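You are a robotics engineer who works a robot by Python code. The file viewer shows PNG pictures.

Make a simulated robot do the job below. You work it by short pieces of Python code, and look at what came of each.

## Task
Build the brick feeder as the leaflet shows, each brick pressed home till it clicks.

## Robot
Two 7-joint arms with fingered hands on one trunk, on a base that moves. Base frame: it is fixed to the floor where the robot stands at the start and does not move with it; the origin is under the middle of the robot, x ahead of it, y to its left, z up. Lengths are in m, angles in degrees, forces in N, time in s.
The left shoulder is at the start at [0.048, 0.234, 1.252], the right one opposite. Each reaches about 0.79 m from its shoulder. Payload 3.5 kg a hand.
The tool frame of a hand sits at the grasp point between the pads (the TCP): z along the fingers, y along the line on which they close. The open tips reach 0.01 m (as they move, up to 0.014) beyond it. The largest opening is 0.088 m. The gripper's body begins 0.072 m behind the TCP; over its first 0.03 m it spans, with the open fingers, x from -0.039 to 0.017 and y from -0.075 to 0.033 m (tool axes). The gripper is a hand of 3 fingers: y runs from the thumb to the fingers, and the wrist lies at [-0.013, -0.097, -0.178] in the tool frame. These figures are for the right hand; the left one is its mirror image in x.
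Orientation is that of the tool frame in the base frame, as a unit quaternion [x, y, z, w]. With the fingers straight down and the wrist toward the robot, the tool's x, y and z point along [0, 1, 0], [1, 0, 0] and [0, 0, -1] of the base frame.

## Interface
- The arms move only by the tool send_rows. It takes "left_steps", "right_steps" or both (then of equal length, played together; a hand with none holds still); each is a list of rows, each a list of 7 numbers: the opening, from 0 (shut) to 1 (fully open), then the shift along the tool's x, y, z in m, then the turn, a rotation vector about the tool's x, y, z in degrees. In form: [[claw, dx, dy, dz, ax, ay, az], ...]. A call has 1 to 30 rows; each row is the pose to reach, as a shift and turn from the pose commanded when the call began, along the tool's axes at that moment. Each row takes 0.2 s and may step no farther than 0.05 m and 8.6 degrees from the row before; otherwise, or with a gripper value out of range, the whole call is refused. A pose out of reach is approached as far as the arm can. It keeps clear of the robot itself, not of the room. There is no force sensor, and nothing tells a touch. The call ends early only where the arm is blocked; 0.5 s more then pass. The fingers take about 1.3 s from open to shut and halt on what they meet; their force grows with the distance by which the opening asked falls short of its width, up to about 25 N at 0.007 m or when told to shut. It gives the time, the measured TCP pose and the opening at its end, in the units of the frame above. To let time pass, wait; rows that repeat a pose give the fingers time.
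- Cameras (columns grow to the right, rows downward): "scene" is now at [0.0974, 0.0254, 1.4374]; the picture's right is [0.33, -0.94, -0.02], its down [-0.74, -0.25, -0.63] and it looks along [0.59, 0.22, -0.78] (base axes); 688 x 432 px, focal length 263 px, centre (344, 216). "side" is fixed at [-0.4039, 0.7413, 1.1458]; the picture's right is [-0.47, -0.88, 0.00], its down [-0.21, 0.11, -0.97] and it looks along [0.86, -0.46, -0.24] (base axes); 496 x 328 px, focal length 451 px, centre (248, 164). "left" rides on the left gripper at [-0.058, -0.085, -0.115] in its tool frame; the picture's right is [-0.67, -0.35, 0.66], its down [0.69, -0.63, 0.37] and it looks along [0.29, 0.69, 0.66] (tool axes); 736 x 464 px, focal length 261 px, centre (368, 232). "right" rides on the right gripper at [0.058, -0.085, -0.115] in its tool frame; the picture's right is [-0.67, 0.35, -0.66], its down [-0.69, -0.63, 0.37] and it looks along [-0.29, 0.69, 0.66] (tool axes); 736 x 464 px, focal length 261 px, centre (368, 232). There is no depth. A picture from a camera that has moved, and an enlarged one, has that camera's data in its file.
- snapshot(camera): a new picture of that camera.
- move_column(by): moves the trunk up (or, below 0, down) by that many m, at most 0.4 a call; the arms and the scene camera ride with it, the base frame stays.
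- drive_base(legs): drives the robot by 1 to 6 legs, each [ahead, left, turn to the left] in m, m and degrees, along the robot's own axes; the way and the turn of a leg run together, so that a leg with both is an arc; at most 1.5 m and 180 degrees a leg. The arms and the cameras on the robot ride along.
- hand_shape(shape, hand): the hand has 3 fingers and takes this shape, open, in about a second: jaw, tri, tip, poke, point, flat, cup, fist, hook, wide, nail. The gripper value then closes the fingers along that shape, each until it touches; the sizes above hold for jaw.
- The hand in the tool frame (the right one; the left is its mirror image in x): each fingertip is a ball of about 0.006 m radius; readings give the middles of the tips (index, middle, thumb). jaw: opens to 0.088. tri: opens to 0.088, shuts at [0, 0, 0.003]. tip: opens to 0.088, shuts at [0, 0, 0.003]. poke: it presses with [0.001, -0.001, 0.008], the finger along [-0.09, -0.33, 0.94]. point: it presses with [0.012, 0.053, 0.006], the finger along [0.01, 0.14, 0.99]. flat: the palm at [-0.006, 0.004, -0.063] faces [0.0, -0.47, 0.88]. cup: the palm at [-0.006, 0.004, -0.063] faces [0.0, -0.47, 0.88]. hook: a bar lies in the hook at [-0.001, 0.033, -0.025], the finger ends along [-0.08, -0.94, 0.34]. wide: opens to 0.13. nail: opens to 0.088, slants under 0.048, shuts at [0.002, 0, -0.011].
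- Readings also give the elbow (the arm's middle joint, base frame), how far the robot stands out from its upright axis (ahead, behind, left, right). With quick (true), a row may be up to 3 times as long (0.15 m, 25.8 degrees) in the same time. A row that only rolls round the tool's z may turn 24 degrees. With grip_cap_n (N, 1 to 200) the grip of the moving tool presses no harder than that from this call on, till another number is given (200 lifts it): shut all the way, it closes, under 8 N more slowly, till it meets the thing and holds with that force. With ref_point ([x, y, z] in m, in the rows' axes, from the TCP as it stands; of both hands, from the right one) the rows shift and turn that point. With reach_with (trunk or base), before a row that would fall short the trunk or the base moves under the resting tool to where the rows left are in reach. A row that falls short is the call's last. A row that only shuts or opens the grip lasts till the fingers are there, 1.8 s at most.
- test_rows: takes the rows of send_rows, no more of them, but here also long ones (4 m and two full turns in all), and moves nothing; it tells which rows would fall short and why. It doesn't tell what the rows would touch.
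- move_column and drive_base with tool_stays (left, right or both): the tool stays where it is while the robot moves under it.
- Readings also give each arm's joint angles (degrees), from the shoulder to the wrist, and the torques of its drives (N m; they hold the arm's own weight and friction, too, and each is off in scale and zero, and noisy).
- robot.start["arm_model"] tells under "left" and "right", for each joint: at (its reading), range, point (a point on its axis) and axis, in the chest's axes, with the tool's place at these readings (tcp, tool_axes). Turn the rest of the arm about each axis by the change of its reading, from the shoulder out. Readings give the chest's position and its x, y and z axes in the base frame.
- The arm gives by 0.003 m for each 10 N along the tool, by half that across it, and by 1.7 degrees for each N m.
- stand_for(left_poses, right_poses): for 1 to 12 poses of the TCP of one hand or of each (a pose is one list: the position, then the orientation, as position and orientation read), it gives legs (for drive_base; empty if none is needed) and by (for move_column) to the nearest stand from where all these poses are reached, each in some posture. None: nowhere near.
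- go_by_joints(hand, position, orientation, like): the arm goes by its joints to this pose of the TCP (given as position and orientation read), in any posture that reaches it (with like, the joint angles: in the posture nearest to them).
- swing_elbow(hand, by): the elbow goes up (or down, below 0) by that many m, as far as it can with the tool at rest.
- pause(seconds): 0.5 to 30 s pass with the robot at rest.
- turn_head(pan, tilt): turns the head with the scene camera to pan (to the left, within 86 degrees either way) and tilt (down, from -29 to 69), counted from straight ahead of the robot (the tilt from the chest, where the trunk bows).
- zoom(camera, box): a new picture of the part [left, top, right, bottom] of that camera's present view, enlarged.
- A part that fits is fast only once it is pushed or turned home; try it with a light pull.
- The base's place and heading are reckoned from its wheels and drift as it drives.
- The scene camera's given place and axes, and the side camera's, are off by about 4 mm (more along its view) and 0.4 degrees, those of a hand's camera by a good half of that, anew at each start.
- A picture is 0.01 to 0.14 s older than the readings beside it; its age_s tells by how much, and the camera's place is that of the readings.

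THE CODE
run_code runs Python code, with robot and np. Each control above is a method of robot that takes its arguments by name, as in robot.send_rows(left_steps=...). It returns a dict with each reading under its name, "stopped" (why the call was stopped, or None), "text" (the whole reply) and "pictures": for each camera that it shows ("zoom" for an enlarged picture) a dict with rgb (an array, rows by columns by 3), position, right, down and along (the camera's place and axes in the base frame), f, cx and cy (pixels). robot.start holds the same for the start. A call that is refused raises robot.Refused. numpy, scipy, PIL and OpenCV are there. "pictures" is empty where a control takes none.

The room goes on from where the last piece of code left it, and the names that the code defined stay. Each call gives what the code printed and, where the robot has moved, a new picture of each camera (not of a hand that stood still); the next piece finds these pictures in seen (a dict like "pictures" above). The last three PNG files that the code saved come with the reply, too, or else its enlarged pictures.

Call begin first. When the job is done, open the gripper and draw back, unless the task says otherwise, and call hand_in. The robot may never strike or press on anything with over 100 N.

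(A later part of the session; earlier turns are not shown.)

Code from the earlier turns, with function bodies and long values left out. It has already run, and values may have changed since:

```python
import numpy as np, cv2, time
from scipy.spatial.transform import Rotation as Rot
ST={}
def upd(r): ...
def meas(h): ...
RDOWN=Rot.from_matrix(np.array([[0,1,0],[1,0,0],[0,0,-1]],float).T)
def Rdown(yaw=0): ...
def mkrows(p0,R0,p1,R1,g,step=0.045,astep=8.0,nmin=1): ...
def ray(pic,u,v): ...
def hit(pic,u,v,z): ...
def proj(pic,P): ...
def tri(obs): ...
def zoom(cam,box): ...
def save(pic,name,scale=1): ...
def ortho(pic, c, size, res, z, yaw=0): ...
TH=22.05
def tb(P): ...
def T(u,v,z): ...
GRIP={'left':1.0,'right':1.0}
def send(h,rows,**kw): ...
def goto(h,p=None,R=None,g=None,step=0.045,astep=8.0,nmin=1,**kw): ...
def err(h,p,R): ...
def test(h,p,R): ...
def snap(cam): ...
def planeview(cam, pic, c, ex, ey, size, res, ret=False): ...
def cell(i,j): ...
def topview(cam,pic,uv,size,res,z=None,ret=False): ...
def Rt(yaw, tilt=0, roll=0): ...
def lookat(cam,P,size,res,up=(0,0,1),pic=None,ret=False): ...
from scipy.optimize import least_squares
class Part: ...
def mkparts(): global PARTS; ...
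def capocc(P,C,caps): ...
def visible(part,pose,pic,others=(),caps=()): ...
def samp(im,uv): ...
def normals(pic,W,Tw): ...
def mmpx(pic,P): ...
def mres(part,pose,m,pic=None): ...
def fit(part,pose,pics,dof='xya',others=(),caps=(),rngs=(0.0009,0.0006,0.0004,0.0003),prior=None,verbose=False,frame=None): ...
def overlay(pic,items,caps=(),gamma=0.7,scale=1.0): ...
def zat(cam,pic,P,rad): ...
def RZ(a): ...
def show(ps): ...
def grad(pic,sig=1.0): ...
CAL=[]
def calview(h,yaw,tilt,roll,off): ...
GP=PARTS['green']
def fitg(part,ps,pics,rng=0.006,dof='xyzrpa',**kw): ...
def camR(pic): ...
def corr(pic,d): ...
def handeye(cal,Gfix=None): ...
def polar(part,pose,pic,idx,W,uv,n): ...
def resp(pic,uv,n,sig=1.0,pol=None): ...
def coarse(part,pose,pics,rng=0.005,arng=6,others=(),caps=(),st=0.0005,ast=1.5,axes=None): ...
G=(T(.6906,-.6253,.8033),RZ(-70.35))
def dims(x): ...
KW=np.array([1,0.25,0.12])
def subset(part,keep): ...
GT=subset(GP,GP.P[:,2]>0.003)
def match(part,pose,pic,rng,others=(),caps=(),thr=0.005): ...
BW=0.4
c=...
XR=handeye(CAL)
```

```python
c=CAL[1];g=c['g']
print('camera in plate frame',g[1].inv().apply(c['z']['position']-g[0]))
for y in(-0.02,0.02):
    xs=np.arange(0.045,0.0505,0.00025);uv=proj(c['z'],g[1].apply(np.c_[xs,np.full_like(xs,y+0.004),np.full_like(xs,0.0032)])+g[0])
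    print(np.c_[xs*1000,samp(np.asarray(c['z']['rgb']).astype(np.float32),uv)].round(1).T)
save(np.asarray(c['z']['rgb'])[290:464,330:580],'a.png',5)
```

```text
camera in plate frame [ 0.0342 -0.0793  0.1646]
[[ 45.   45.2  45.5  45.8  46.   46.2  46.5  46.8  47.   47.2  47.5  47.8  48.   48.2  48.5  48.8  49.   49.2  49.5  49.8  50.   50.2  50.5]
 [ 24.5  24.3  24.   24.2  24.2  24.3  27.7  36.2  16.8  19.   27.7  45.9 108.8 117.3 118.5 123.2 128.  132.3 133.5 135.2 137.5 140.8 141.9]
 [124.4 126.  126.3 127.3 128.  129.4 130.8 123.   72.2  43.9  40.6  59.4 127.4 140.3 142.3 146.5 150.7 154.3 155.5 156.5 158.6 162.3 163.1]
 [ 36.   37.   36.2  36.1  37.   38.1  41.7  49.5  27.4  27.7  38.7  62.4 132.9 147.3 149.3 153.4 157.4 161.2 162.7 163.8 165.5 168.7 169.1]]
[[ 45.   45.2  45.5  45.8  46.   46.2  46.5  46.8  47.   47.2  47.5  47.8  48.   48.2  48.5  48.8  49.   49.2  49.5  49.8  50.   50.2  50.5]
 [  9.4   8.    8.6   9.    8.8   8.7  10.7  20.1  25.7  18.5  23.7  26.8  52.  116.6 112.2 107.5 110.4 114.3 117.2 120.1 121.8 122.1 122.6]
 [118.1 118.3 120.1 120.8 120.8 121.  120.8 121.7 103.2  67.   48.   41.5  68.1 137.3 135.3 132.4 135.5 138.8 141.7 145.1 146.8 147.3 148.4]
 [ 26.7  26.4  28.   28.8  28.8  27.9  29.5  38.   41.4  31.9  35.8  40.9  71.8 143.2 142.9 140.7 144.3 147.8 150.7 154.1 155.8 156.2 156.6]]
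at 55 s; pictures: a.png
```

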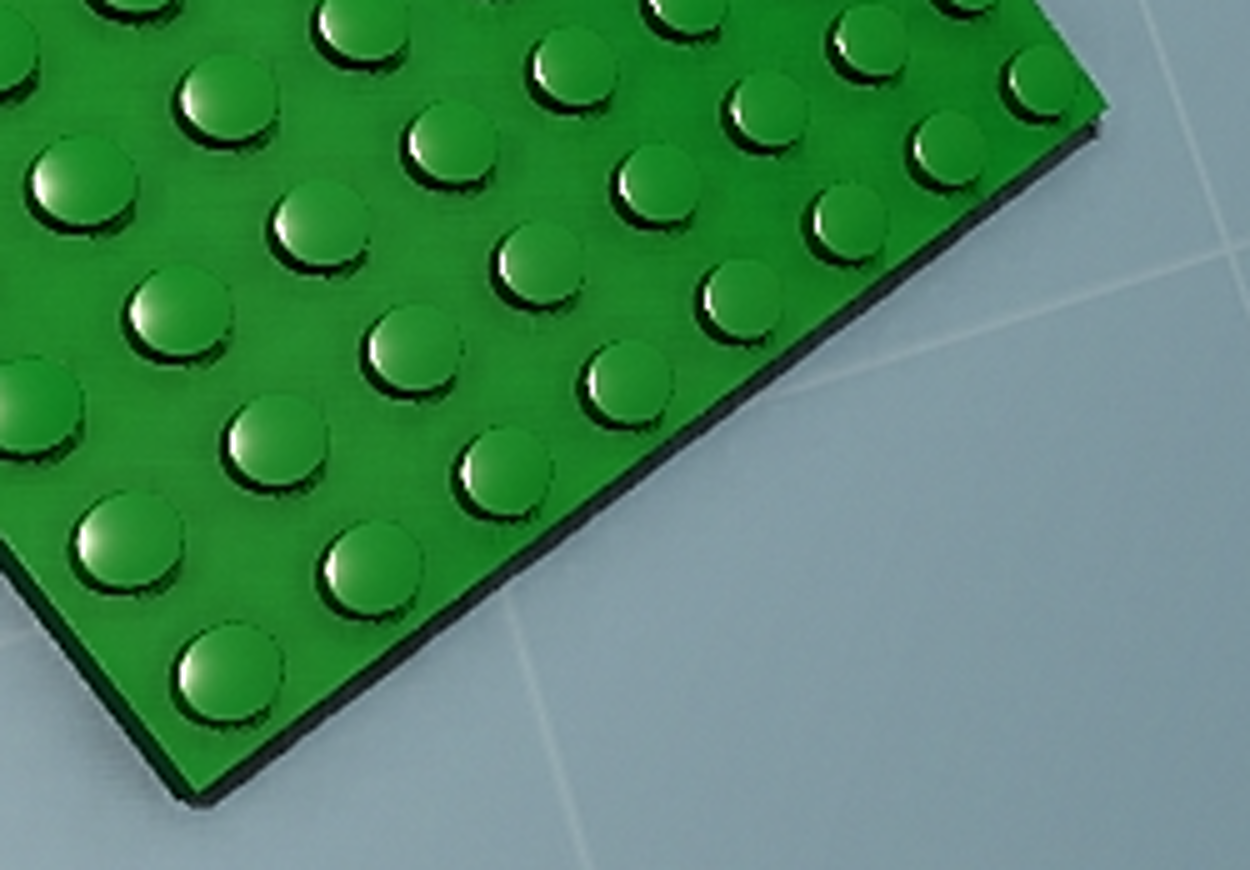

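```python
def fimg(pic):
    if 'fl' not in pic: pic['fl']=cv2.GaussianBlur(np.asarray(pic['rgb']).astype(np.float32),(0,0),0.7)
    return pic['fl']
def match(part,pose,pic,rng,others=(),caps=(),thr=0.005):
    p,R=pose;idx=visible(part,pose,pic,others,caps)
    if len(idx)<3: return None
    W=R.apply(part.P[idx])+p;uv,n=normals(pic,W,R.apply(part.T[idx]));k=mmpx(pic,p)
    N1,N2=part.N1[idx],part.N2[idx]
    t1=(N1[:,2]>0.5)&(abs(N2[:,2])<0.1);t2=(N2[:,2]>0.5)&(abs(N1[:,2])<0.1);top=(t1|t2)&(part.K[idx]==0)
    o=np.where(t1[:,None],N2,N1);sg=np.sign(((proj(pic,W+R.apply(o)*1e-4)-uv)*n).sum(1));n=n*np.where(top&(sg<0),-1,1)[:,None]
    pol=polar(part,pose,pic,idx,W,uv,n)
    m=max(3.0,rng*1000*k);s=np.arange(-np.ceil(m)-1,np.ceil(m)+1.01,0.5)
    Q=uv[:,None]+s[None,:,None]*n[:,None]
    r=resp(pic,Q,n[:,None],1.0,pol[:,None]);cw=np.ones_like(r)
    if top.sum()>5:
        ref=np.median(samp(fimg(pic),proj(pic,W[top]-R.apply(o[top])*0.001)),axis=0)
        cin=samp(fimg(pic),Q[top]-max(2.5,0.35*k)*n[top][:,None]);d=np.linalg.norm(cin-ref,axis=-1)/(np.linalg.norm(ref)+40)
        cw[top]=0.03+np.exp(-0.5*(d/0.22)**2)
    pk=(r[:,1:-1]>=r[:,:-2])&(r[:,1:-1]>r[:,2:]);sc=(r*cw)[:,1:-1]*pk*np.exp(-0.5*(s[1:-1]/m)**2)
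    j=sc.argmax(1)+1;i=np.arange(len(j));v=r[i,j];ok=(sc.max(1)>0)&(v>thr)&(v*cw[i,j]>0.5*(r*cw).max(1))
    jl=np.clip(j-2,0,len(s)-1);jr=np.clip(j+2,0,len(s)-1)
    den=r[i,jl]-2*v+r[i,jr];d=s[j]+np.clip(0.5*(r[i,jl]-r[i,jr])/np.where(abs(den)<1e-9,-1,den),-.5,.5)
    w=np.minimum(v/max(0.02,np.percentile(v,50)),1)*KW[part.K[idx]]*np.where(part.P[idx,2]<1e-5,BW,1)*np.minimum(1,cw[i,j]*2.5)
    return dict(idx=idx[ok],uv=(uv+d[:,None]*n)[ok],n=n[ok],w=w[ok],pic=pic,k=k,tot=len(idx))
def fitg(part,ps,pics,rng=0.006,dof='xyzrpa',arng=1.5,**kw):
    o={k:v for k,v in kw.items() if k in('others','caps')}
    g=coarse(part,ps,pics,rng=rng,arng=arng,st=0.0007,ast=0.75 if arng<3 else 1.5,**o) if rng else ps
    return fit(part,g,pics,dof,rngs=(0.0016,0.0013,0.0009,0.0006,0.0004,0.0003),**kw)
for c in CAL:
    c['g']=fitg(GT,G,[c['z']],rng=0.003,verbose=False);m=fit.ms[0];k=GT.K[m['idx']]==0
    print(show(c['g']),np.round(np.percentile(mres(GT,c['g'],m)[k]/m['k'],[10,50,90]),2))
XR=handeye(CAL)
print(tb(G[0]+XR[6:9]*0.001))
```

```text
uvz [ 692.1  -625.2   803.24] yaw -70.40 pitch -0.24 roll 0.09 [-0.02  0.    0.02]
uvz [ 690.4  -624.84  802.24] yaw -70.25 pitch -0.18 roll 0.18 [-0.03  0.    0.03]
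uvz [ 690.7  -624.08  802.56] yaw -70.38 pitch -0.10 roll 0.10 [-0.03 -0.    0.03]
uvz [ 691.26 -625.09  802.95] yaw -70.40 pitch -0.14 roll 0.21 [-0.03  0.    0.03]
uvz [ 689.79 -625.97  804.2 ] yaw -70.29 pitch -0.03 roll -0.14 [-0.03 -0.    0.04]
uvz [ 690.95 -625.84  803.97] yaw -70.34 pitch -0.12 roll -0.08 [-0.03  0.    0.03]
uvz [ 690.23 -626.84  802.52] yaw -70.33 pitch -0.07 roll -0.10 [-0.05 -0.    0.05]
uvz [ 690.8  -625.84  803.82] yaw -70.18 pitch 0.12 roll -0.46 [-0.05  0.01  0.03]
uvz [ 690.4  -623.69  803.21] yaw -70.30 pitch -0.01 roll -0.61 [-0.05  0.    0.05]
uvz [ 690.41 -624.81  803.04] yaw -70.36 pitch -0.09 roll 0.05 [-0.02  0.    0.02]
[-3.007   2.7822  1.1383  0.0905 -0.0417  0.1008 -1.4324 -0.6141 -3.7261 -0.0141] [0.968  0.5705 0.8002 0.1752 0.1067 0.1751 0.3999 0.4115 1.1612 0.2617]
[[ 1.17  0.46  0.03  0.06 -0.52 -0.19]
 [-0.06 -0.48 -0.96  0.27 -0.45  0.17]
 [ 0.08  0.23 -0.64  0.26 -0.14 -0.15]
 [ 0.44  0.1  -0.15  0.42 -0.52 -0.21]
 [ 0.18 -0.68  0.64  0.04  0.29  0.17]
 [ 0.15  0.01  0.76 -0.   -0.13 -0.05]
 [-0.09 -0.36 -0.66 -0.04 -0.15 -0.03]
 [-0.68 -0.01  1.09 -0.18  1.04  0.28]
 [-0.62  0.57  0.05 -0.69  1.18  0.08]
 [-0.58  0.17 -0.15  0.26 -0.2  -0.08]]
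[ 0.689  -0.6253  0.7996]
at 55 s; pictures: none, as the robot has not moved
```

```python
CC={'right':XR[:6].copy(),'left':np.zeros(6),'scene':np.zeros(6),'side':np.zeros(6)}
def snap(cam): return corr(robot.snapshot(camera=cam)['pictures'][cam],CC[cam])
def zoom(cam,box): return corr(robot.zoom(camera=cam,box=[float(b) for b in box])['pictures']['zoom'],CC[cam])
ZT=0.7998
G=(T(.689,-.6253,ZT),RZ(-70.32))
# camera in tool frame
for c in CAL[:3]: print(c['tcp'][1].inv().apply(c['pic']['position']-c['tcp'][0]),(c['tcp'][1].inv()*camR(c['pic'])).as_rotvec(degrees=True))
RCT=Rot.concatenate([c['tcp'][1].inv()*camR(c['pic']) for c in CAL]).mean()
PCT=np.mean([c['tcp'][1].inv().apply(c['pic']['position']-c['tcp'][0]) for c in CAL],0)
PCT=PCT+RCT.apply(CC['right'][:3]*0.001);RCT=RCT*Rot.from_rotvec(CC['right'][3:],degrees=True)
print(PCT)
def tool_of(pic):
    R=camR(pic)*RCT.inv();return pic['position']-R.apply(PCT),R
def circ(im,pic,c,r,col=(0,255,255),scale=1):
    d=c-pic['position'];d/=np.linalg.norm(d);a=np.cross(d,[0,0,1]);a/=np.linalg.norm(a);b=np.cross(d,a)
    for t in np.linspace(0,2*np.pi,50):
        u,v=proj(pic,c+r*(a*np.cos(t)+b*np.sin(t)))*scale-0.5;cv2.circle(im,(int(u*16),int(v*16)),12,col,-1,cv2.LINE_AA,4)
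    return im
def locate(h='right'):
    pic=snap(h);z=zat(h,pic,G[0],0.06);g=fitg(GT,G,[z],rng=0.003,dof='xyza')
    return g,z,pic
def tool_in(g,z):
    p,R=tool_of(z);return g[1].inv().apply(p-g[0])*1000,(g[1].inv()*R*(RZ(-TH+90)*RDOWN).inv()).as_rotvec(degrees=True)
g,z,pic=locate();p0,a0=tool_in(g,z);print(p0,a0);m0=meas('right')[0]
for d in[[0,0,0],[0.0005,0,0],[0.0005,0,0],[-0.001,0,0],[0,0.0005,0],[0,-0.001,0],[0,0,0.001],[0,0,0.001],[0,0,-0.002],[0,0,0.01],[0,0,-0.01]]:
    send('right',[[1.0]+d+[0,0,0]])
    g,z,pic=locate();p1,a1=tool_in(g,z);m1=meas('right')[0]
    Rm=meas('right')[1].inv()
    print(np.array(d)*1000,'cam',np.round(Rm.apply(g[1].apply(p1-p0)),2),np.round(a1,2),'read',np.round(Rm.apply(m1-m0)*1000,2),ST['clock']);p0=p1;m0=m1
```

```text
[ 0.0577 -0.0834 -0.1146] [-41.7884  46.8954 130.7704]
[ 0.0577 -0.086  -0.115 ] [-41.5233  46.9416 130.6901]
[ 0.0581 -0.0853 -0.1156] [-41.3816  46.8246 130.8728]
[ 0.0574 -0.087  -0.1116]
[ 69.9624 -11.1941  64.0392] [-0.2188 -0.1695 -9.5702]
[0 0 0] cam [-0.04  0.04  0.06] [-0.24 -0.18 -9.58] read [ 0.12  0.19 -0.  ] 54.8
[0.5 0.  0. ] cam [ 0.44  0.46 -0.08] [-0.26 -0.17 -9.57] read [ 1.32 -0.23 -0.8 ] 55.2
[0.5 0.  0. ] cam [ 0.47 -0.01 -0.02] [-0.22 -0.16 -9.56] read [ 0.13 -0.39  0.4 ] 55.7
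[-1.  0.  0.] cam [-0.48 -0.28 -1.06] [-0.17 -0.15 -9.57] read [-1.13  1.41 -1.  ] 56.3
[0.  0.5 0. ] cam [-0.26  0.17  0.25] [-0.17 -0.16 -9.57] read [-0.19  0.12  0.2 ] 56.6
[ 0. -1.  0.] cam [ 0.03 -0.01 -0.01] [-0.17 -0.16 -9.57] read [ 0.08  0.05 -0.  ] 56.9
[0. 0. 1.] cam [-0.07 -0.53  0.83] [-0.32 -0.11 -9.55] read [ 0.66 -1.24  0.5 ] 57.3
[0. 0. 1.] cam [-0.21  0.03  1.73] [-0.24 -0.19 -9.58] read [-0.29  0.29  2.3 ] 57.8
[ 0.  0. -2.] cam [ 0.76  0.49 -1.7 ] [-0.3  -0.15 -9.55] read [ 0.64  0.28 -2.6 ] 58.3
[ 0.  0. 10.] cam [-0.61 -0.13 10.12] [-0.37 -0.13 -9.55] read [ 1.54 -0.31 10.8 ] 59.1
[  0.   0. -10.] cam [ -0.55  -0.56 -10.06] [-0.22 -0.16 -9.54] read [ -2.29  -1.12 -10.09] 59.6
at 60 s; pictures: scene, side, 154_zoom.png, 157_zoom.png, 160_zoom.png
```

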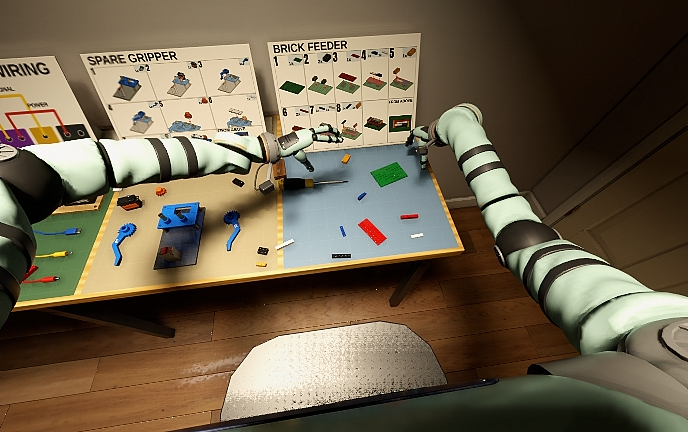

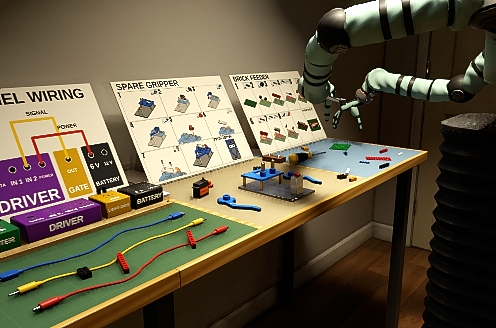

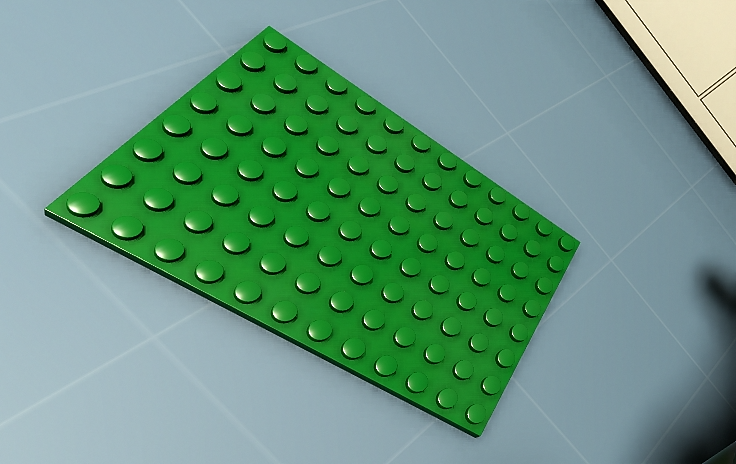

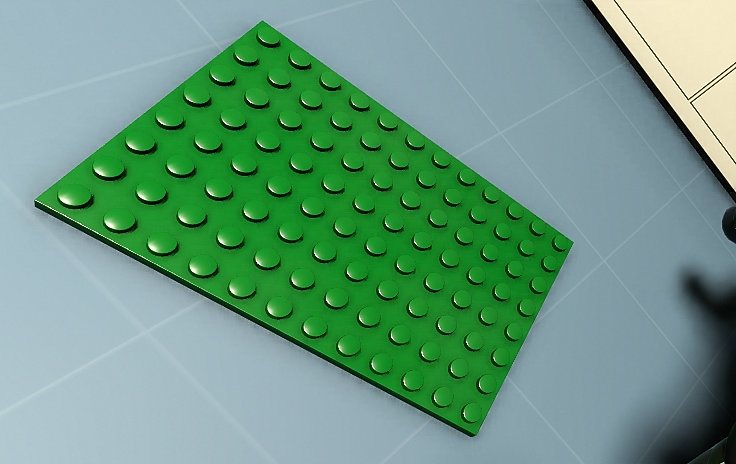

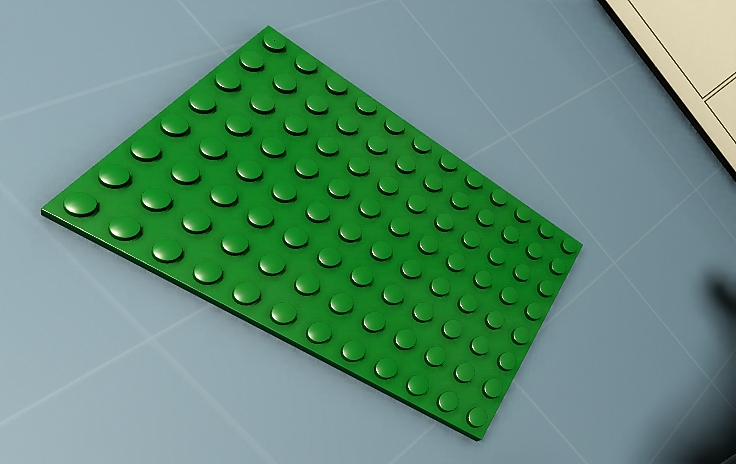

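```python
g,z,pic=locate();p0,a0=tool_in(g,z);pi=p0.copy();cum=np.zeros(3)
for d in[[0,0,0],[0,0,0],[0.0005,0,0],[0.0005,0,0],[-0.001,0,0],[0,0.0005,0],[0,-0.001,0],[0,-0.001,0],[0,0.001,0],[0,0,0.001],[0,0,0.001],[0,0,0.001],[0,0,0.001],[0,0,-0.004]]:
    send('right',[[1.0]+d+[0,0,0]]*8);cum+=d
    g,z,pic=locate();p1,a1=tool_in(g,z)
    Rm=meas('right')[1].inv()
    print(np.array(d)*1000,'cam',np.round(Rm.apply(g[1].apply(p1-p0)),2),'cum err',np.round(Rm.apply(g[1].apply(p1-pi))-cum*1000,2),ST['clock']);p0=p1
ims=[]
for k in(0,2):
    pic=snap('right');p,R=tool_of(pic);c=p+R.apply(ST['right_fingertips'][k]);z=zat('right',pic,c,0.005)
    im=np.ascontiguousarray((255*(np.asarray(z['rgb'])/255.)**0.6).astype(np.uint8))
    for t in ST['right_fingertips']: circ(im,z,p+R.apply(t),0.006)
    ims.append(im)
save(np.hstack(ims),'a.png')
```

```text
[0 0 0] cam [-0.3  -0.04  0.04] cum err [-0.3  -0.04  0.04] 61.3
[0 0 0] cam [0.01 0.01 0.  ] cum err [-0.28 -0.04  0.04] 63.0
[0.5 0.  0. ] cam [ 1.25 -0.18 -0.13] cum err [ 0.46 -0.21 -0.08] 64.7
[0.5 0.  0. ] cam [ 0.64 -0.17 -0.42] cum err [ 0.6  -0.39 -0.5 ] 66.4
[-1.  0.  0.] cam [-0.26  0.18 -0.12] cum err [ 1.34 -0.21 -0.62] 68.1
[0.  0.5 0. ] cam [-0.14  0.21 -0.29] cum err [ 1.2  -0.5  -0.91] 69.8
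[ 0. -1.  0.] cam [ 0.   -0.    0.01] cum err [ 1.2  0.5 -0.9] 71.5
[ 0. -1.  0.] cam [ 0.25 -1.77 -0.01] cum err [ 1.45 -0.27 -0.91] 73.2
[0. 1. 0.] cam [-0.51  0.99  0.92] cum err [ 0.94 -0.28  0.01] 74.9
[0. 0. 1.] cam [ 0.01 -0.56  0.79] cum err [ 0.96 -0.84 -0.2 ] 76.6
[0. 0. 1.] cam [-0.38  0.12  1.06] cum err [ 0.58 -0.71 -0.14] 78.3
[0. 0. 1.] cam [0.08 0.68 0.61] cum err [ 0.66 -0.04 -0.53] 80.0
[0. 0. 1.] cam [0.24 0.65 1.66] cum err [0.9  0.61 0.13] 81.7
[ 0.  0. -4.] cam [ 0.15 -0.92 -4.19] cum err [ 1.06 -0.31 -0.06] 83.4
at 83 s; pictures: scene, side, a.png
```

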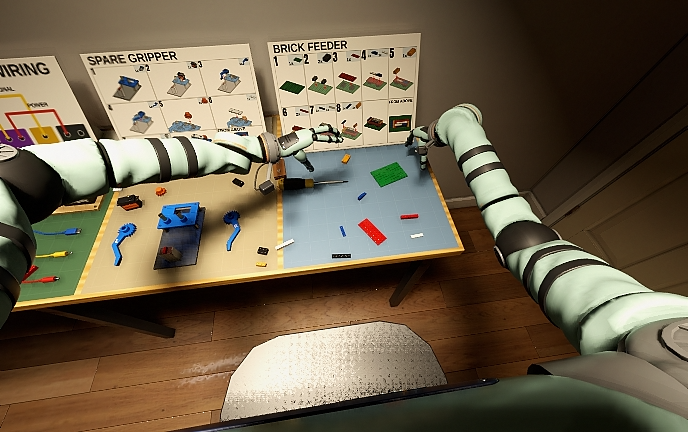

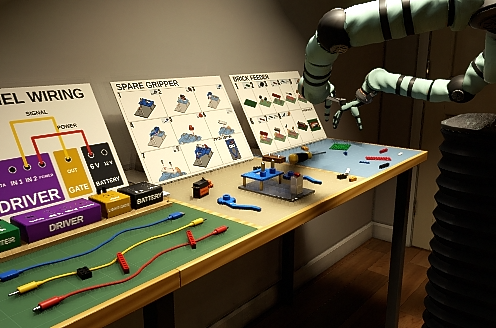

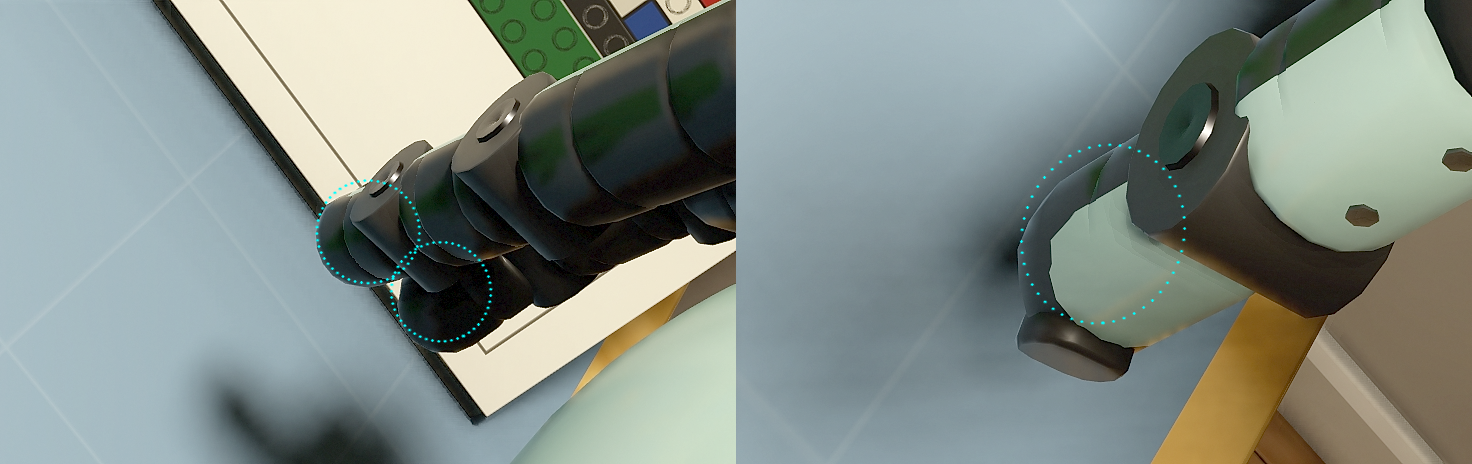

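```python
CALL=[]
for pl,Rl in[(T(0.63,-0.43,0.97),Rt(-70,40)),(T(0.70,-0.50,0.90),Rt(-70,25)),(T(0.70,-0.52,0.90),Rt(-50,10))]:
    goto('left',pl,Rl);upd(robot.pause(seconds=0.5));print(err('left',pl,Rl),ST['left_joint angles'])
    pic=snap('left');z=zat('left',pic,G[0],0.065);g=fitg(GT,G,[z],rng=0.008,verbose=True);print(show(g))
    CALL.append(dict(z=z,g=g))
    Rc=camR(z);print(Rc.inv().apply(G[0]-g[0])*1000)
save(np.hstack([overlay(c['z'],[(GT,c['g'])]) for c in CALL[1:]]),'a.png')
```

```text
(array([ 0.25,  1.14, -0.9 ]), array([-0.01,  0.19, -0.11])) [76.8, 39.0, -96.5, 76.2, 35.5, 26.4, 33.1]
fit [ 2.95 -2.61 -2.51  0.16  0.2   0.26] [(1793, 1842, 0.17)] sd [0.98 0.7  0.69 0.14 0.13 0.1 ]
uvz [ 691.67 -629.52  797.29] yaw -70.81 pitch 0.26 roll -0.05
[-1.8478 -1.2403 -5.1208]
(array([-4.21,  0.14,  4.9 ]), array([-0.77, -1.04,  0.28])) [78.5, -1.4, -125.7, 8.5, 19.7, 50.4, 66.7]
fit [ 4.38 -3.24 -4.34  0.08  0.06  0.19] [(1778, 1845, 0.184)] sd [0.16 0.18 0.16 0.11 0.13 0.06]
uvz [ 691.71 -629.46  795.46] yaw -70.88 pitch 0.10 roll 0.00
[-2.3889 -1.4294 -5.9838]
(array([-2.82,  3.17,  0.3 ]), array([-0.12, -0.09, -0.07])) [94.0, -3.3, -143.3, 29.8, 20.6, 19.5, 114.2]
fit [ 5.33 -2.65 -5.95 -0.06  0.3  -0.47] [(1752, 1833, 0.172)] sd [0.52 0.24 0.61 0.23 0.19 0.11]
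uvz [ 692.05 -627.45  793.85] yaw -70.79 pitch 0.15 roll -0.27
[-2.7291 -1.4464 -6.3055]
at 89 s; pictures: scene, left, side, a.png
```

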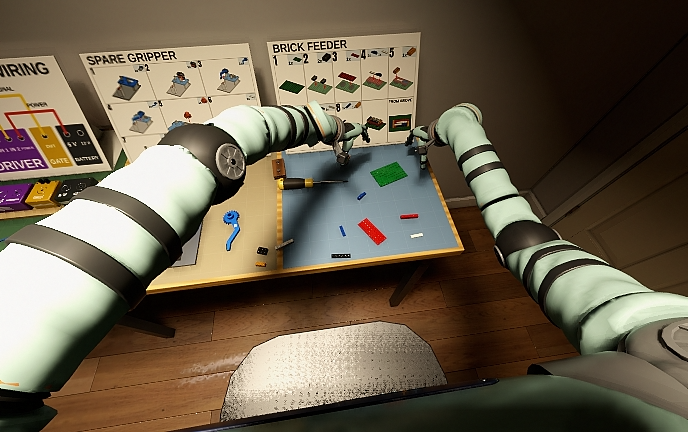

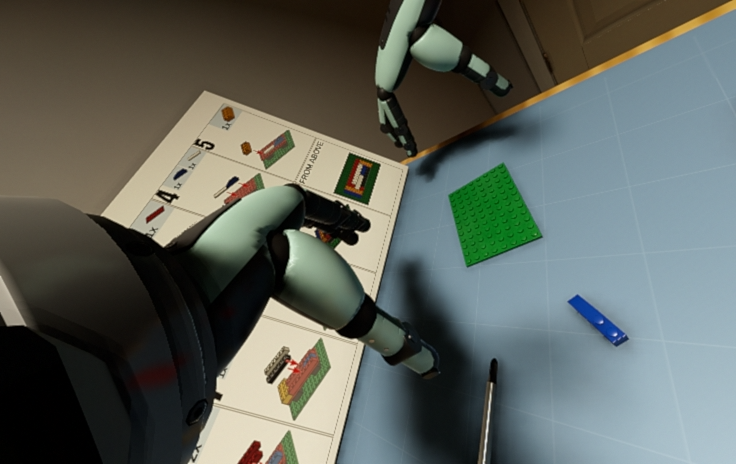

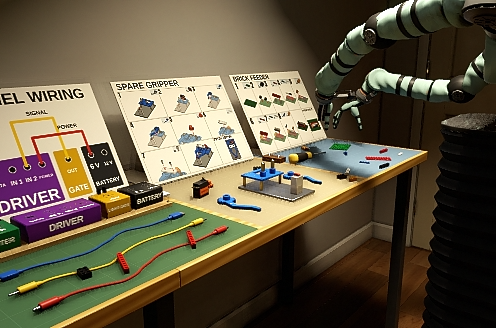

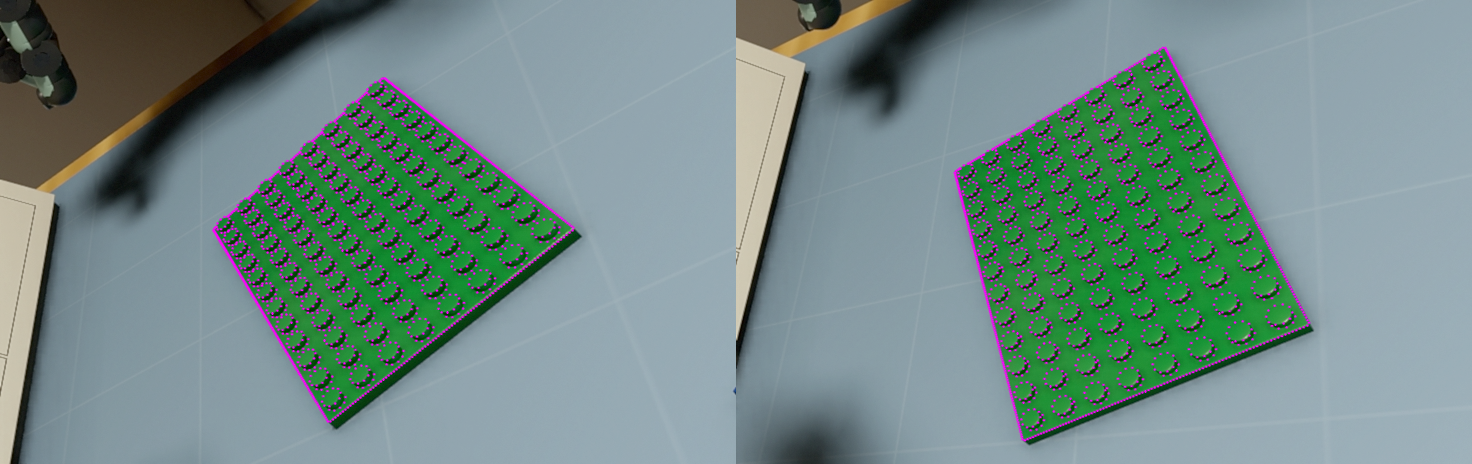

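```python
def resL(x):
    o=[]
    for c in CALL:
        Rc=camR(c['z']);pc=Rc.inv().apply(c['g'][0]-c['z']['position']);Rg=Rc.inv()*c['g'][1];q=corr(c['z'],x);Rq=camR(q)
        o.append(np.r_[(q['position']+Rq.apply(pc)-G[0])*1000,(Rq*Rg*G[1].inv()).as_rotvec(degrees=True)*3])
    return np.concatenate(o)
s=least_squares(resL,np.zeros(6),method='lm');print(s.x,np.round(s.fun,1));CC['left']=s.x
def goto(h,p=None,R=None,g=None,step=0.045,astep=8.0,nmin=1,hold=1,**kw):
    p0,R0=meas(h)
    p=p0 if p is None else np.array(p,float); R=R0 if R is None else R; g=GRIP[h] if g is None else g
    rows=mkrows(p0,R0,p,R,g,step,astep,nmin);rows=rows+[rows[-1]]*hold
    if len(rows)>30:
        r=send(h,rows[:25],**kw)
        if r['stopped']: raise RuntimeError('stopped')
        return goto(h,p,R,g,step,astep,1,hold,**kw)
    r=send(h,rows,**kw);e,a=err(h,p,R)
    if r['stopped'] or np.linalg.norm(e)>8 or np.linalg.norm(a)>2.5: raise RuntimeError('short %s %s %s'%(e,a,r['text'][:300]))
    return r
LOBS0=(T(0.63,-0.43,0.97),Rt(-70,40))
LPARK=(T(0.50,0.0,1.05),Rt(-20,20))
goto('left',*LOBS0);goto('left',*LPARK);print(ST['left_joint angles'],ST['left_elbow'])
goto('right',T(0.66,-0.66,0.93),Rt(10))
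upd(robot.hand_shape(shape='tip',hand='right'));GRIP['right']=1
# rough poses of the loose parts from the scene view (bench axes, top face seen at z=0.81)
def rough(px,py,c,res,size,h,yaw,n=0):
    u=c[0]-(py-333)*res;v=c[1]-(px-333)*res
    return u,v,yaw
goto('right',T(0.48,-0.33,0.90),Rt(-20))
sc=snap('scene');rc=snap('right')
a=topview('right',rc,(0.49,-0.27),(0.12,0.12),0.00018,z=ZT+0.0096)
save(a,'a.png')
```

```text
[-0.1069 -2.0196 -6.7411 -0.2091 -0.4451 -0.1866] [-0.2  0.7  0.6 -0.2  0.4 -0.1  0.  -0.1 -0.2 -0.2 -0.3 -0.3  0.1 -0.4 -0.7 -0.1  0.1 -0. ]
[13.6, 116.8, -39.9, 119.8, 68.9, 5.3, 29.4] [0.0805, 0.1505, 1.3559]
at 100 s; pictures: scene, right, left, side, a.png
```

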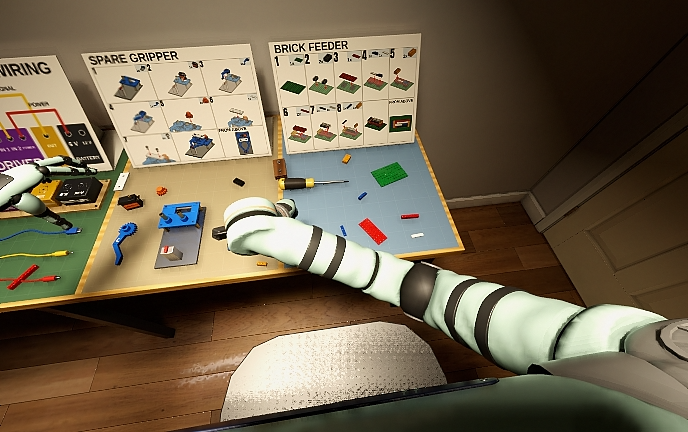

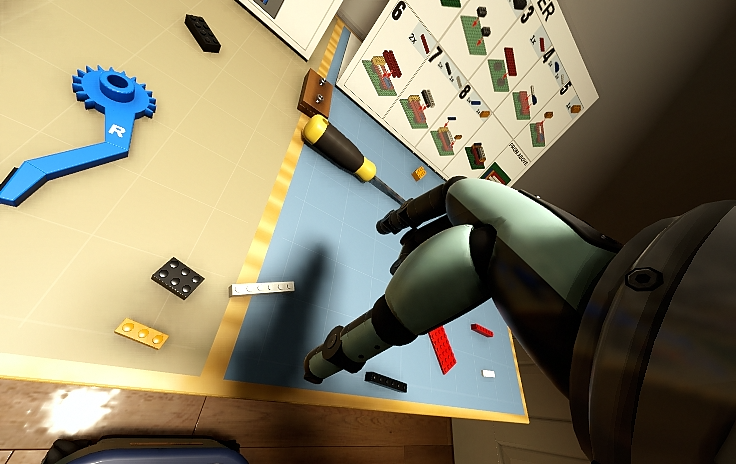

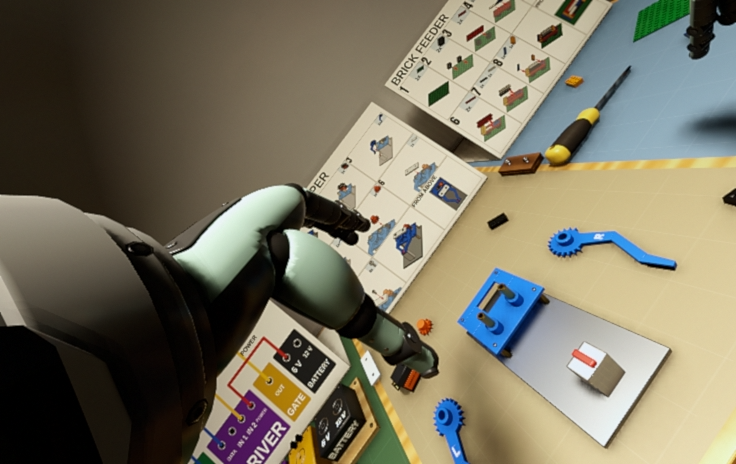

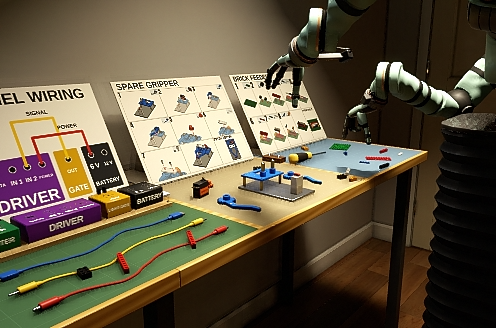

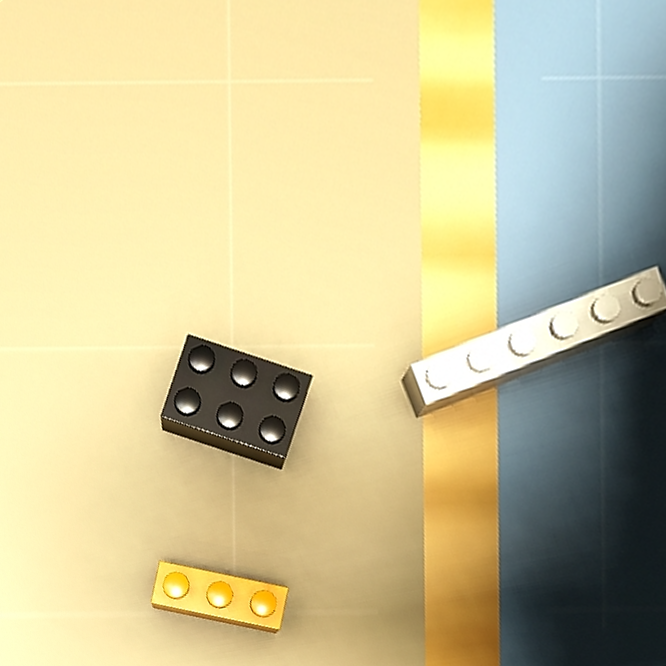

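```python
PARTS={k:v for k,v in PARTS.items()}
def fromtop(c,res,px,py,yaw,n=333): return (T(c[0]-(py-n)*res,c[1]-(px-n)*res,ZT),RZ(yaw))
def caps_of(p,R):
    t=np.array(ST['right_fingertips']);o=[]
    fing=[0,1] if ST['right_shape'] in('jaw','tri') else [0]
    if ST['right_shape']=='nail':
        a=t[0];b=a+[0,0.013,-0.001];c=b+[0,0.014,-0.016];o+=[(a,b,0.0072),(b,c,0.008)]
        a=t[2];b=a+[0,-0.018,-0.006];c=b+[0,-0.002,-0.03];o+=[(a,b,0.0072),(b,c,0.0085)]
    else:
        for k in fing:
            a=t[k];b=a+[0,0.007,-0.009];c=a+[0,0.013,-0.028];o+=[(a,b,0.0072),(b,c,0.008),(c,c+[0,0,-0.03],0.008)]
        a=t[2];b=a+[0,-0.010,-0.015];c=a+[0,-0.014,-0.04];o+=[(a,b,0.0075),(b,c,0.009),(c,c+[0,0.004,-0.02],0.014)]
    return [(p+R.apply(a),p+R.apply(b),r) for a,b,r in o]
def find(name,ps,rng=0.004,arng=6,dof='xya',rad=None,cam='right',others=(),prior=None):
    q=PARTS[name];pic=snap(cam);z=zat(cam,pic,ps[0]+[0,0,q.h/2],rad or (np.hypot(q.a,q.b)+0.008))
    caps=caps_of(*tool_of(z)) if cam=='right' else ()
    g=fitg(q,ps,[z],rng=rng,arng=arng,dof=dof,caps=caps,verbose=True,others=others,prior=prior);print(name,show(g))
    find.z=z;find.caps=caps;find.im=overlay(z,[(q,g)]+list(others),caps)
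    return g
def yawof(ps): return (RZ(0).inv()*ps[1]).as_euler('ZYX',degrees=True)[0]
K1=find('k23',fromtop((0.49,-0.27),0.00018,237,395,72.3));i1=find.im
O13=find('o13',fromtop((0.49,-0.27),0.00018,219,596,78.5));i2=find.im
save(np.hstack([i1,i2]),'a.png')
R=Rt(yawof(K1));p=K1[0]+[0,0,0.05]
print(test('right',p,R));
```

```text
fit [-0.35 -0.32  0.    0.    0.   -0.72] [(312, 312, 0.071)] sd [0.03 0.03 0.22]
k23 uvz [ 478.65 -252.77  799.8 ] yaw 71.58 pitch 0.00 roll 0.00
fit [ 0.07 -0.34  0.    0.    0.    1.15] [(216, 216, 0.071)] sd [0.03 0.05 0.22]
o13 uvz [ 442.85 -249.71  799.8 ] yaw 78.15 pitch 0.00 roll 0.00
every row is in reach
right fingertips at the last pose, as now bent (base frame): [[0.534, -0.003, 0.848], [0.547, -0.055, 0.89], [0.542, -0.102, 0.849]]
at 100 s; pictures: scene, side, a.png
```

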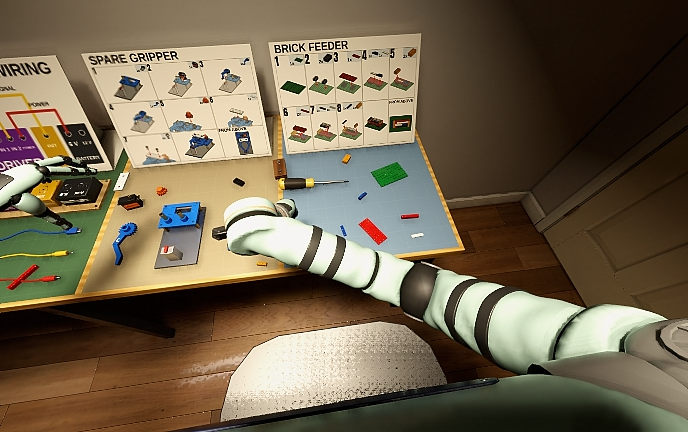

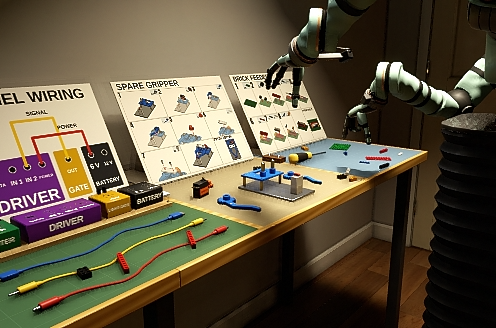

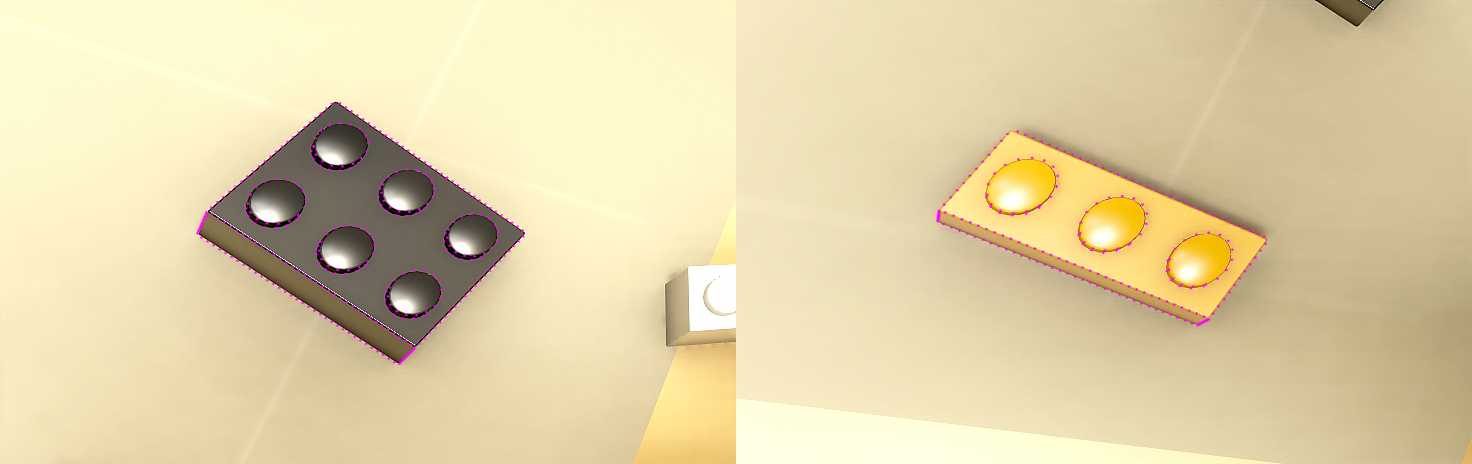

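```python
def rel(p,R,g=None,step=0.02,hold=2,nmin=1,pic=None,**kw):
    # move relative to the tool pose implied by the camera picture
    p0,R0=tool_of(pic or snap('right'));g=GRIP['right'] if g is None else g
    rows=mkrows(p0,R0,p,R,g,step,6.0,nmin);return send('right',rows+[rows[-1]]*hold,**kw)
def tipmid():
    t=np.array(ST['right_fingertips'])
    if ST['right_shape'] in('jaw','tri'): return ((t[0]+t[1])/2+t[2])/2
    return (t[0]+t[2])/2
R=Rt(yawof(K1))
goto('right',K1[0]+[0,0,0.07],R,0.39);goto('right',K1[0]+[0,0,0.03],R,hold=3)
print(ST['right_grip_width'],ST['right_fingertips'],ST['right_joint angles'])
K1=find('k23',K1,rng=0.003,arng=1.5)
p,Rr=tool_of(find.z);print(Rr.inv().apply(K1[0]-p)*1000)
save(find.im,'a.png')
```

```text
0.0341 [[-0.0003, 0.0219, 0.0026], [-0.0076, -0.0047, -0.0402], [-0.0002, -0.024, 0.003]] [61.6, 10.0, -78.2, 75.6, 65.3, -48.9, 23.2]
fit [-0.08 -0.09  0.    0.    0.   -0.13] [(302, 305, 0.04)] sd [0.04 0.05 0.2 ]
k23 uvz [ 478.81 -251.63  799.8 ] yaw 71.45 pitch 0.00 roll 0.00
[-0.2663  1.8195 30.5026]
at 104 s; pictures: scene, right, side, a.png
```

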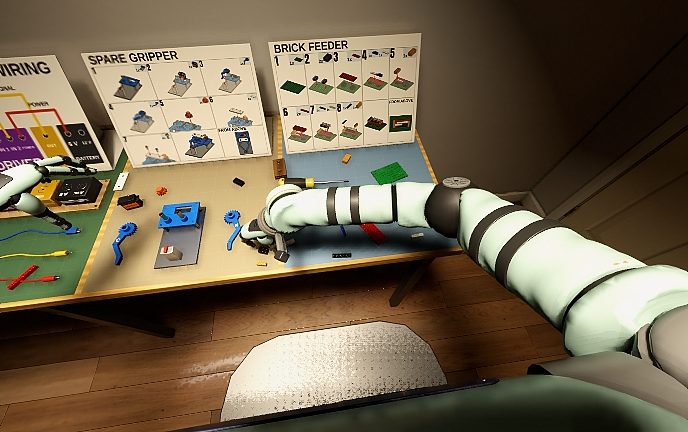

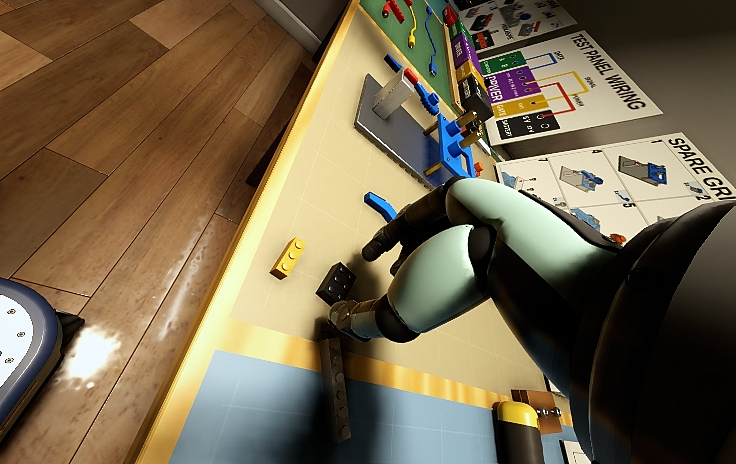

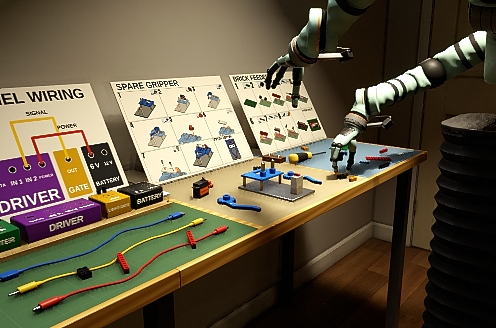

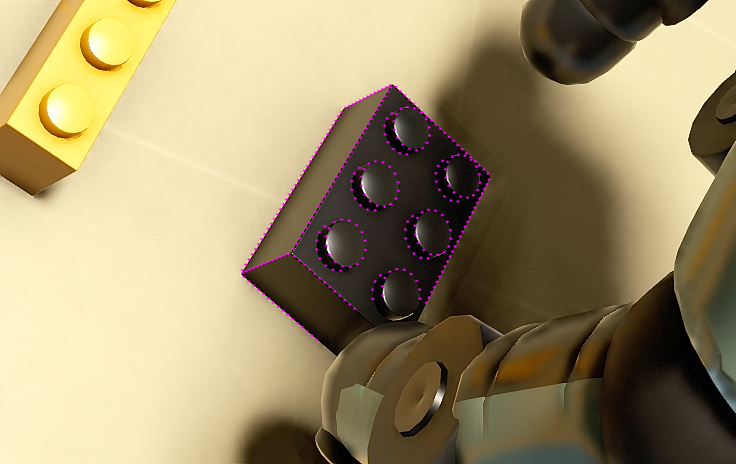

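```python
def servo_grip(name,ps,yaw,zc,loc=(0,0),tol=0.0007,n=4,mid=None,others=()):
    for i in range(n+1):
        R=Rt(yawof(ps)+yaw);tm=tipmid() if mid is None else np.array(mid)
        p=ps[0]+ps[1].apply([loc[0],loc[1],zc])-R.apply(tm)
        p0,R0=tool_of(find.z);e=R0.inv().apply(p-p0);print('to go',np.round(e*1000,2),np.round((R0.inv()*R).as_rotvec(degrees=True),2))
        if np.linalg.norm(e)<tol or i==n: break
        rel(p,R,step=0.008,pic=find.z)
        ps=find(name,ps,rng=0.002,arng=0.75,others=others)
    return ps
K1=servo_grip('k23',K1,0,0.0093,tol=0.0009,n=3)
i1=find.im
g=fit(PARTS['k23'],K1,[find.z],'xyza',caps=find.caps,verbose=True);print(show(g))
save(i1,'a.png')
```

```text
to go [-0.02  2.92 18.41] [ 0.25 -0.01  0.36]
fit [ 0.33 -0.14  0.    0.    0.   -1.15] [(300, 318, 0.093)] sd [0.05 0.07 0.19]
k23 uvz [ 478.41 -253.78  799.8 ] yaw 71.05 pitch 0.00 roll 0.00
to go [ 0.34 -1.38  0.08] [-0.36  0.07  0.19]
fit [ 0.32 -0.11  0.    0.    0.   -0.97] [(304, 318, 0.109)] sd [0.05 0.07 0.2 ]
k23 uvz [ 477.5  -253.42  799.8 ] yaw 70.83 pitch 0.00 roll 0.00
to go [ 0.53 -0.55 -1.4 ] [ 0.12 -0.02  0.41]
fit [-0.14 -0.03  0.    0.    0.    0.17] [(305, 328, 0.086)] sd [0.05 0.07 0.2 ]
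k23 uvz [ 478.4  -252.96  799.8 ] yaw 71.00 pitch 0.00 roll 0.00
to go [0.25 0.8  0.87] [ 0.04 -0.13 -0.33]
fit [ 0.62  1.22 -1.59  0.    0.    0.4 ] [(304, 331, 0.057)] sd [0.17 0.3  0.38 0.19]
uvz [ 479.43 -252.06  798.21] yaw 71.40 pitch 0.00 roll 0.00
at 106 s; pictures: scene, right, side, a.png
```

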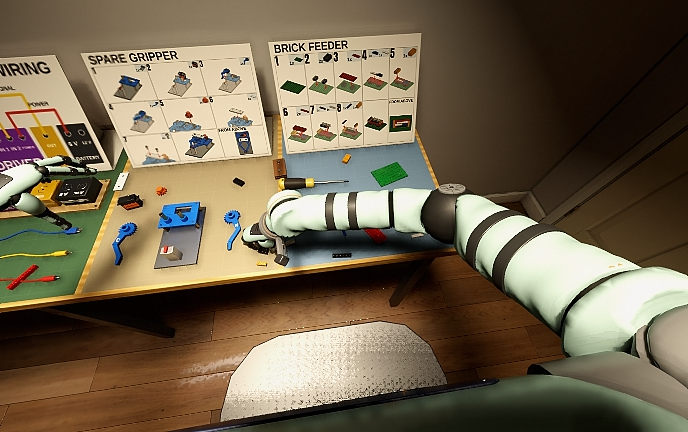

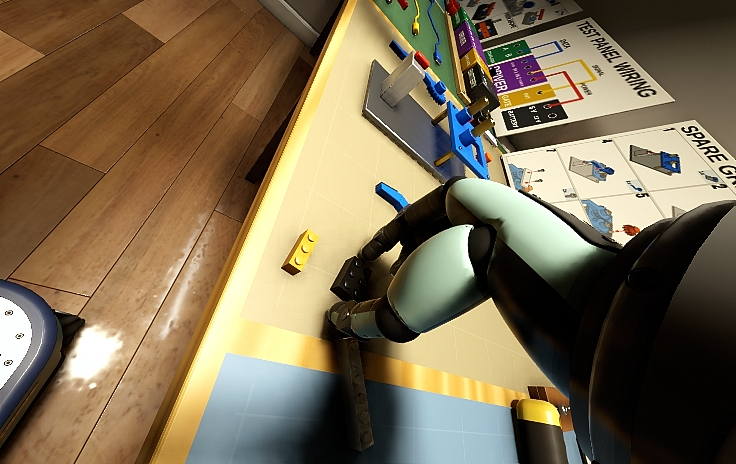

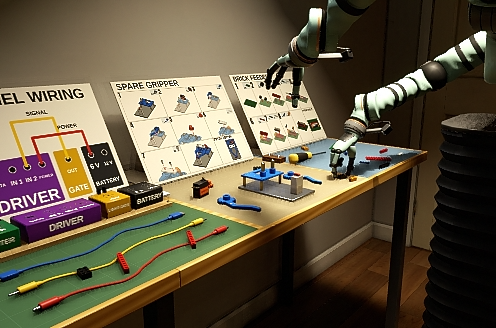

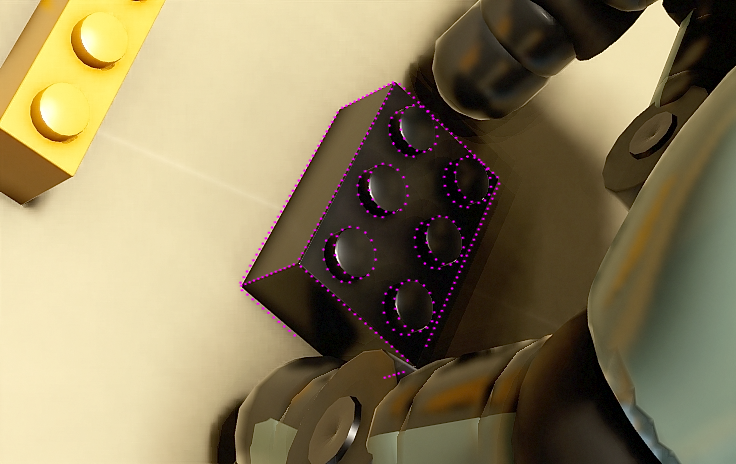

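```python
def mv(d,g=None,a=(0,0,0),n=1,hold=2,**kw):
    g=GRIP['right'] if g is None else g;d=np.array(d,float)*0.001;a=np.array(a,float)
    rows=[[float(g)]+list(map(float,d*i/n))+list(map(float,a*i/n)) for i in range(1,n+1)]
    return send('right',rows+[rows[-1]]*hold,**kw)
mv([0.2,0.8,1.3])
K1=find('k23',K1,rng=0.002,arng=0.75);p,Rr=tool_of(find.z);print(Rr.inv().apply(K1[0]-p)*1000)
mv([0,0,0],g=0.0,hold=2,grip_cap_n=15)
print(ST['right_grip_width'],ST['right_fingertips'])
K1=find('k23',K1,rng=0.003,arng=3);p,Rr=tool_of(find.z);H=(Rr.inv().apply(K1[0]-p),Rr.inv()*K1[1]);print(H[0]*1000);i1=find.im
mv([0,0,-30],n=4)
def inhand(name,H,dof='xyzrpa',prior=(1,1,1,3,3,3),rng=0.001):
    pic=snap('right');p,R=tool_of(pic);g=find(name,(p+R.apply(H[0]),R*H[1]),rng=rng,arng=0.75,dof=dof,prior=prior);p,R=tool_of(find.z)
    H=(R.inv().apply(g[0]-p),R.inv()*g[1]);print('in hand',H[0]*1000,ST['right_grip_width']);return H
H1=inhand('k23',H)
save(np.hstack([i1,find.im]),'a.png')
```

```text
fit [-0.15  0.36  0.    0.    0.    0.84] [(299, 310, 0.09)] sd [0.05 0.06 0.2 ]
k23 uvz [ 477.35 -253.55  799.8 ] yaw 71.09 pitch 0.00 roll 0.00
[-1.2023 -0.5384 11.2437]
0.0169 [[0.0008, 0.0136, 0.004], [-0.008, -0.0038, -0.0453], [-0.0001, -0.0158, 0.0021]]
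fit [-0.26 -0.26  0.    0.    0.   -0.61] [(180, 191, 0.103)] sd [0.06 0.1  0.26]
k23 uvz [ 477.14 -254.71  799.8 ] yaw 70.48 pitch 0.00 roll 0.00
[-1.4077 -1.6928 11.2245]
fit [-0.25  0.04 -0.12  0.36  0.43 -1.19] [(64, 184, 0.173)] sd [0.28 0.42 0.48 1.64 1.09 0.66]
k23 uvz [ 479.21 -251.48  829.54] yaw 68.39 pitch -0.40 roll 0.41
in hand [-1.5762 -1.2577 11.3412] 0.0187
at 110 s; pictures: scene, right, side, a.png
```

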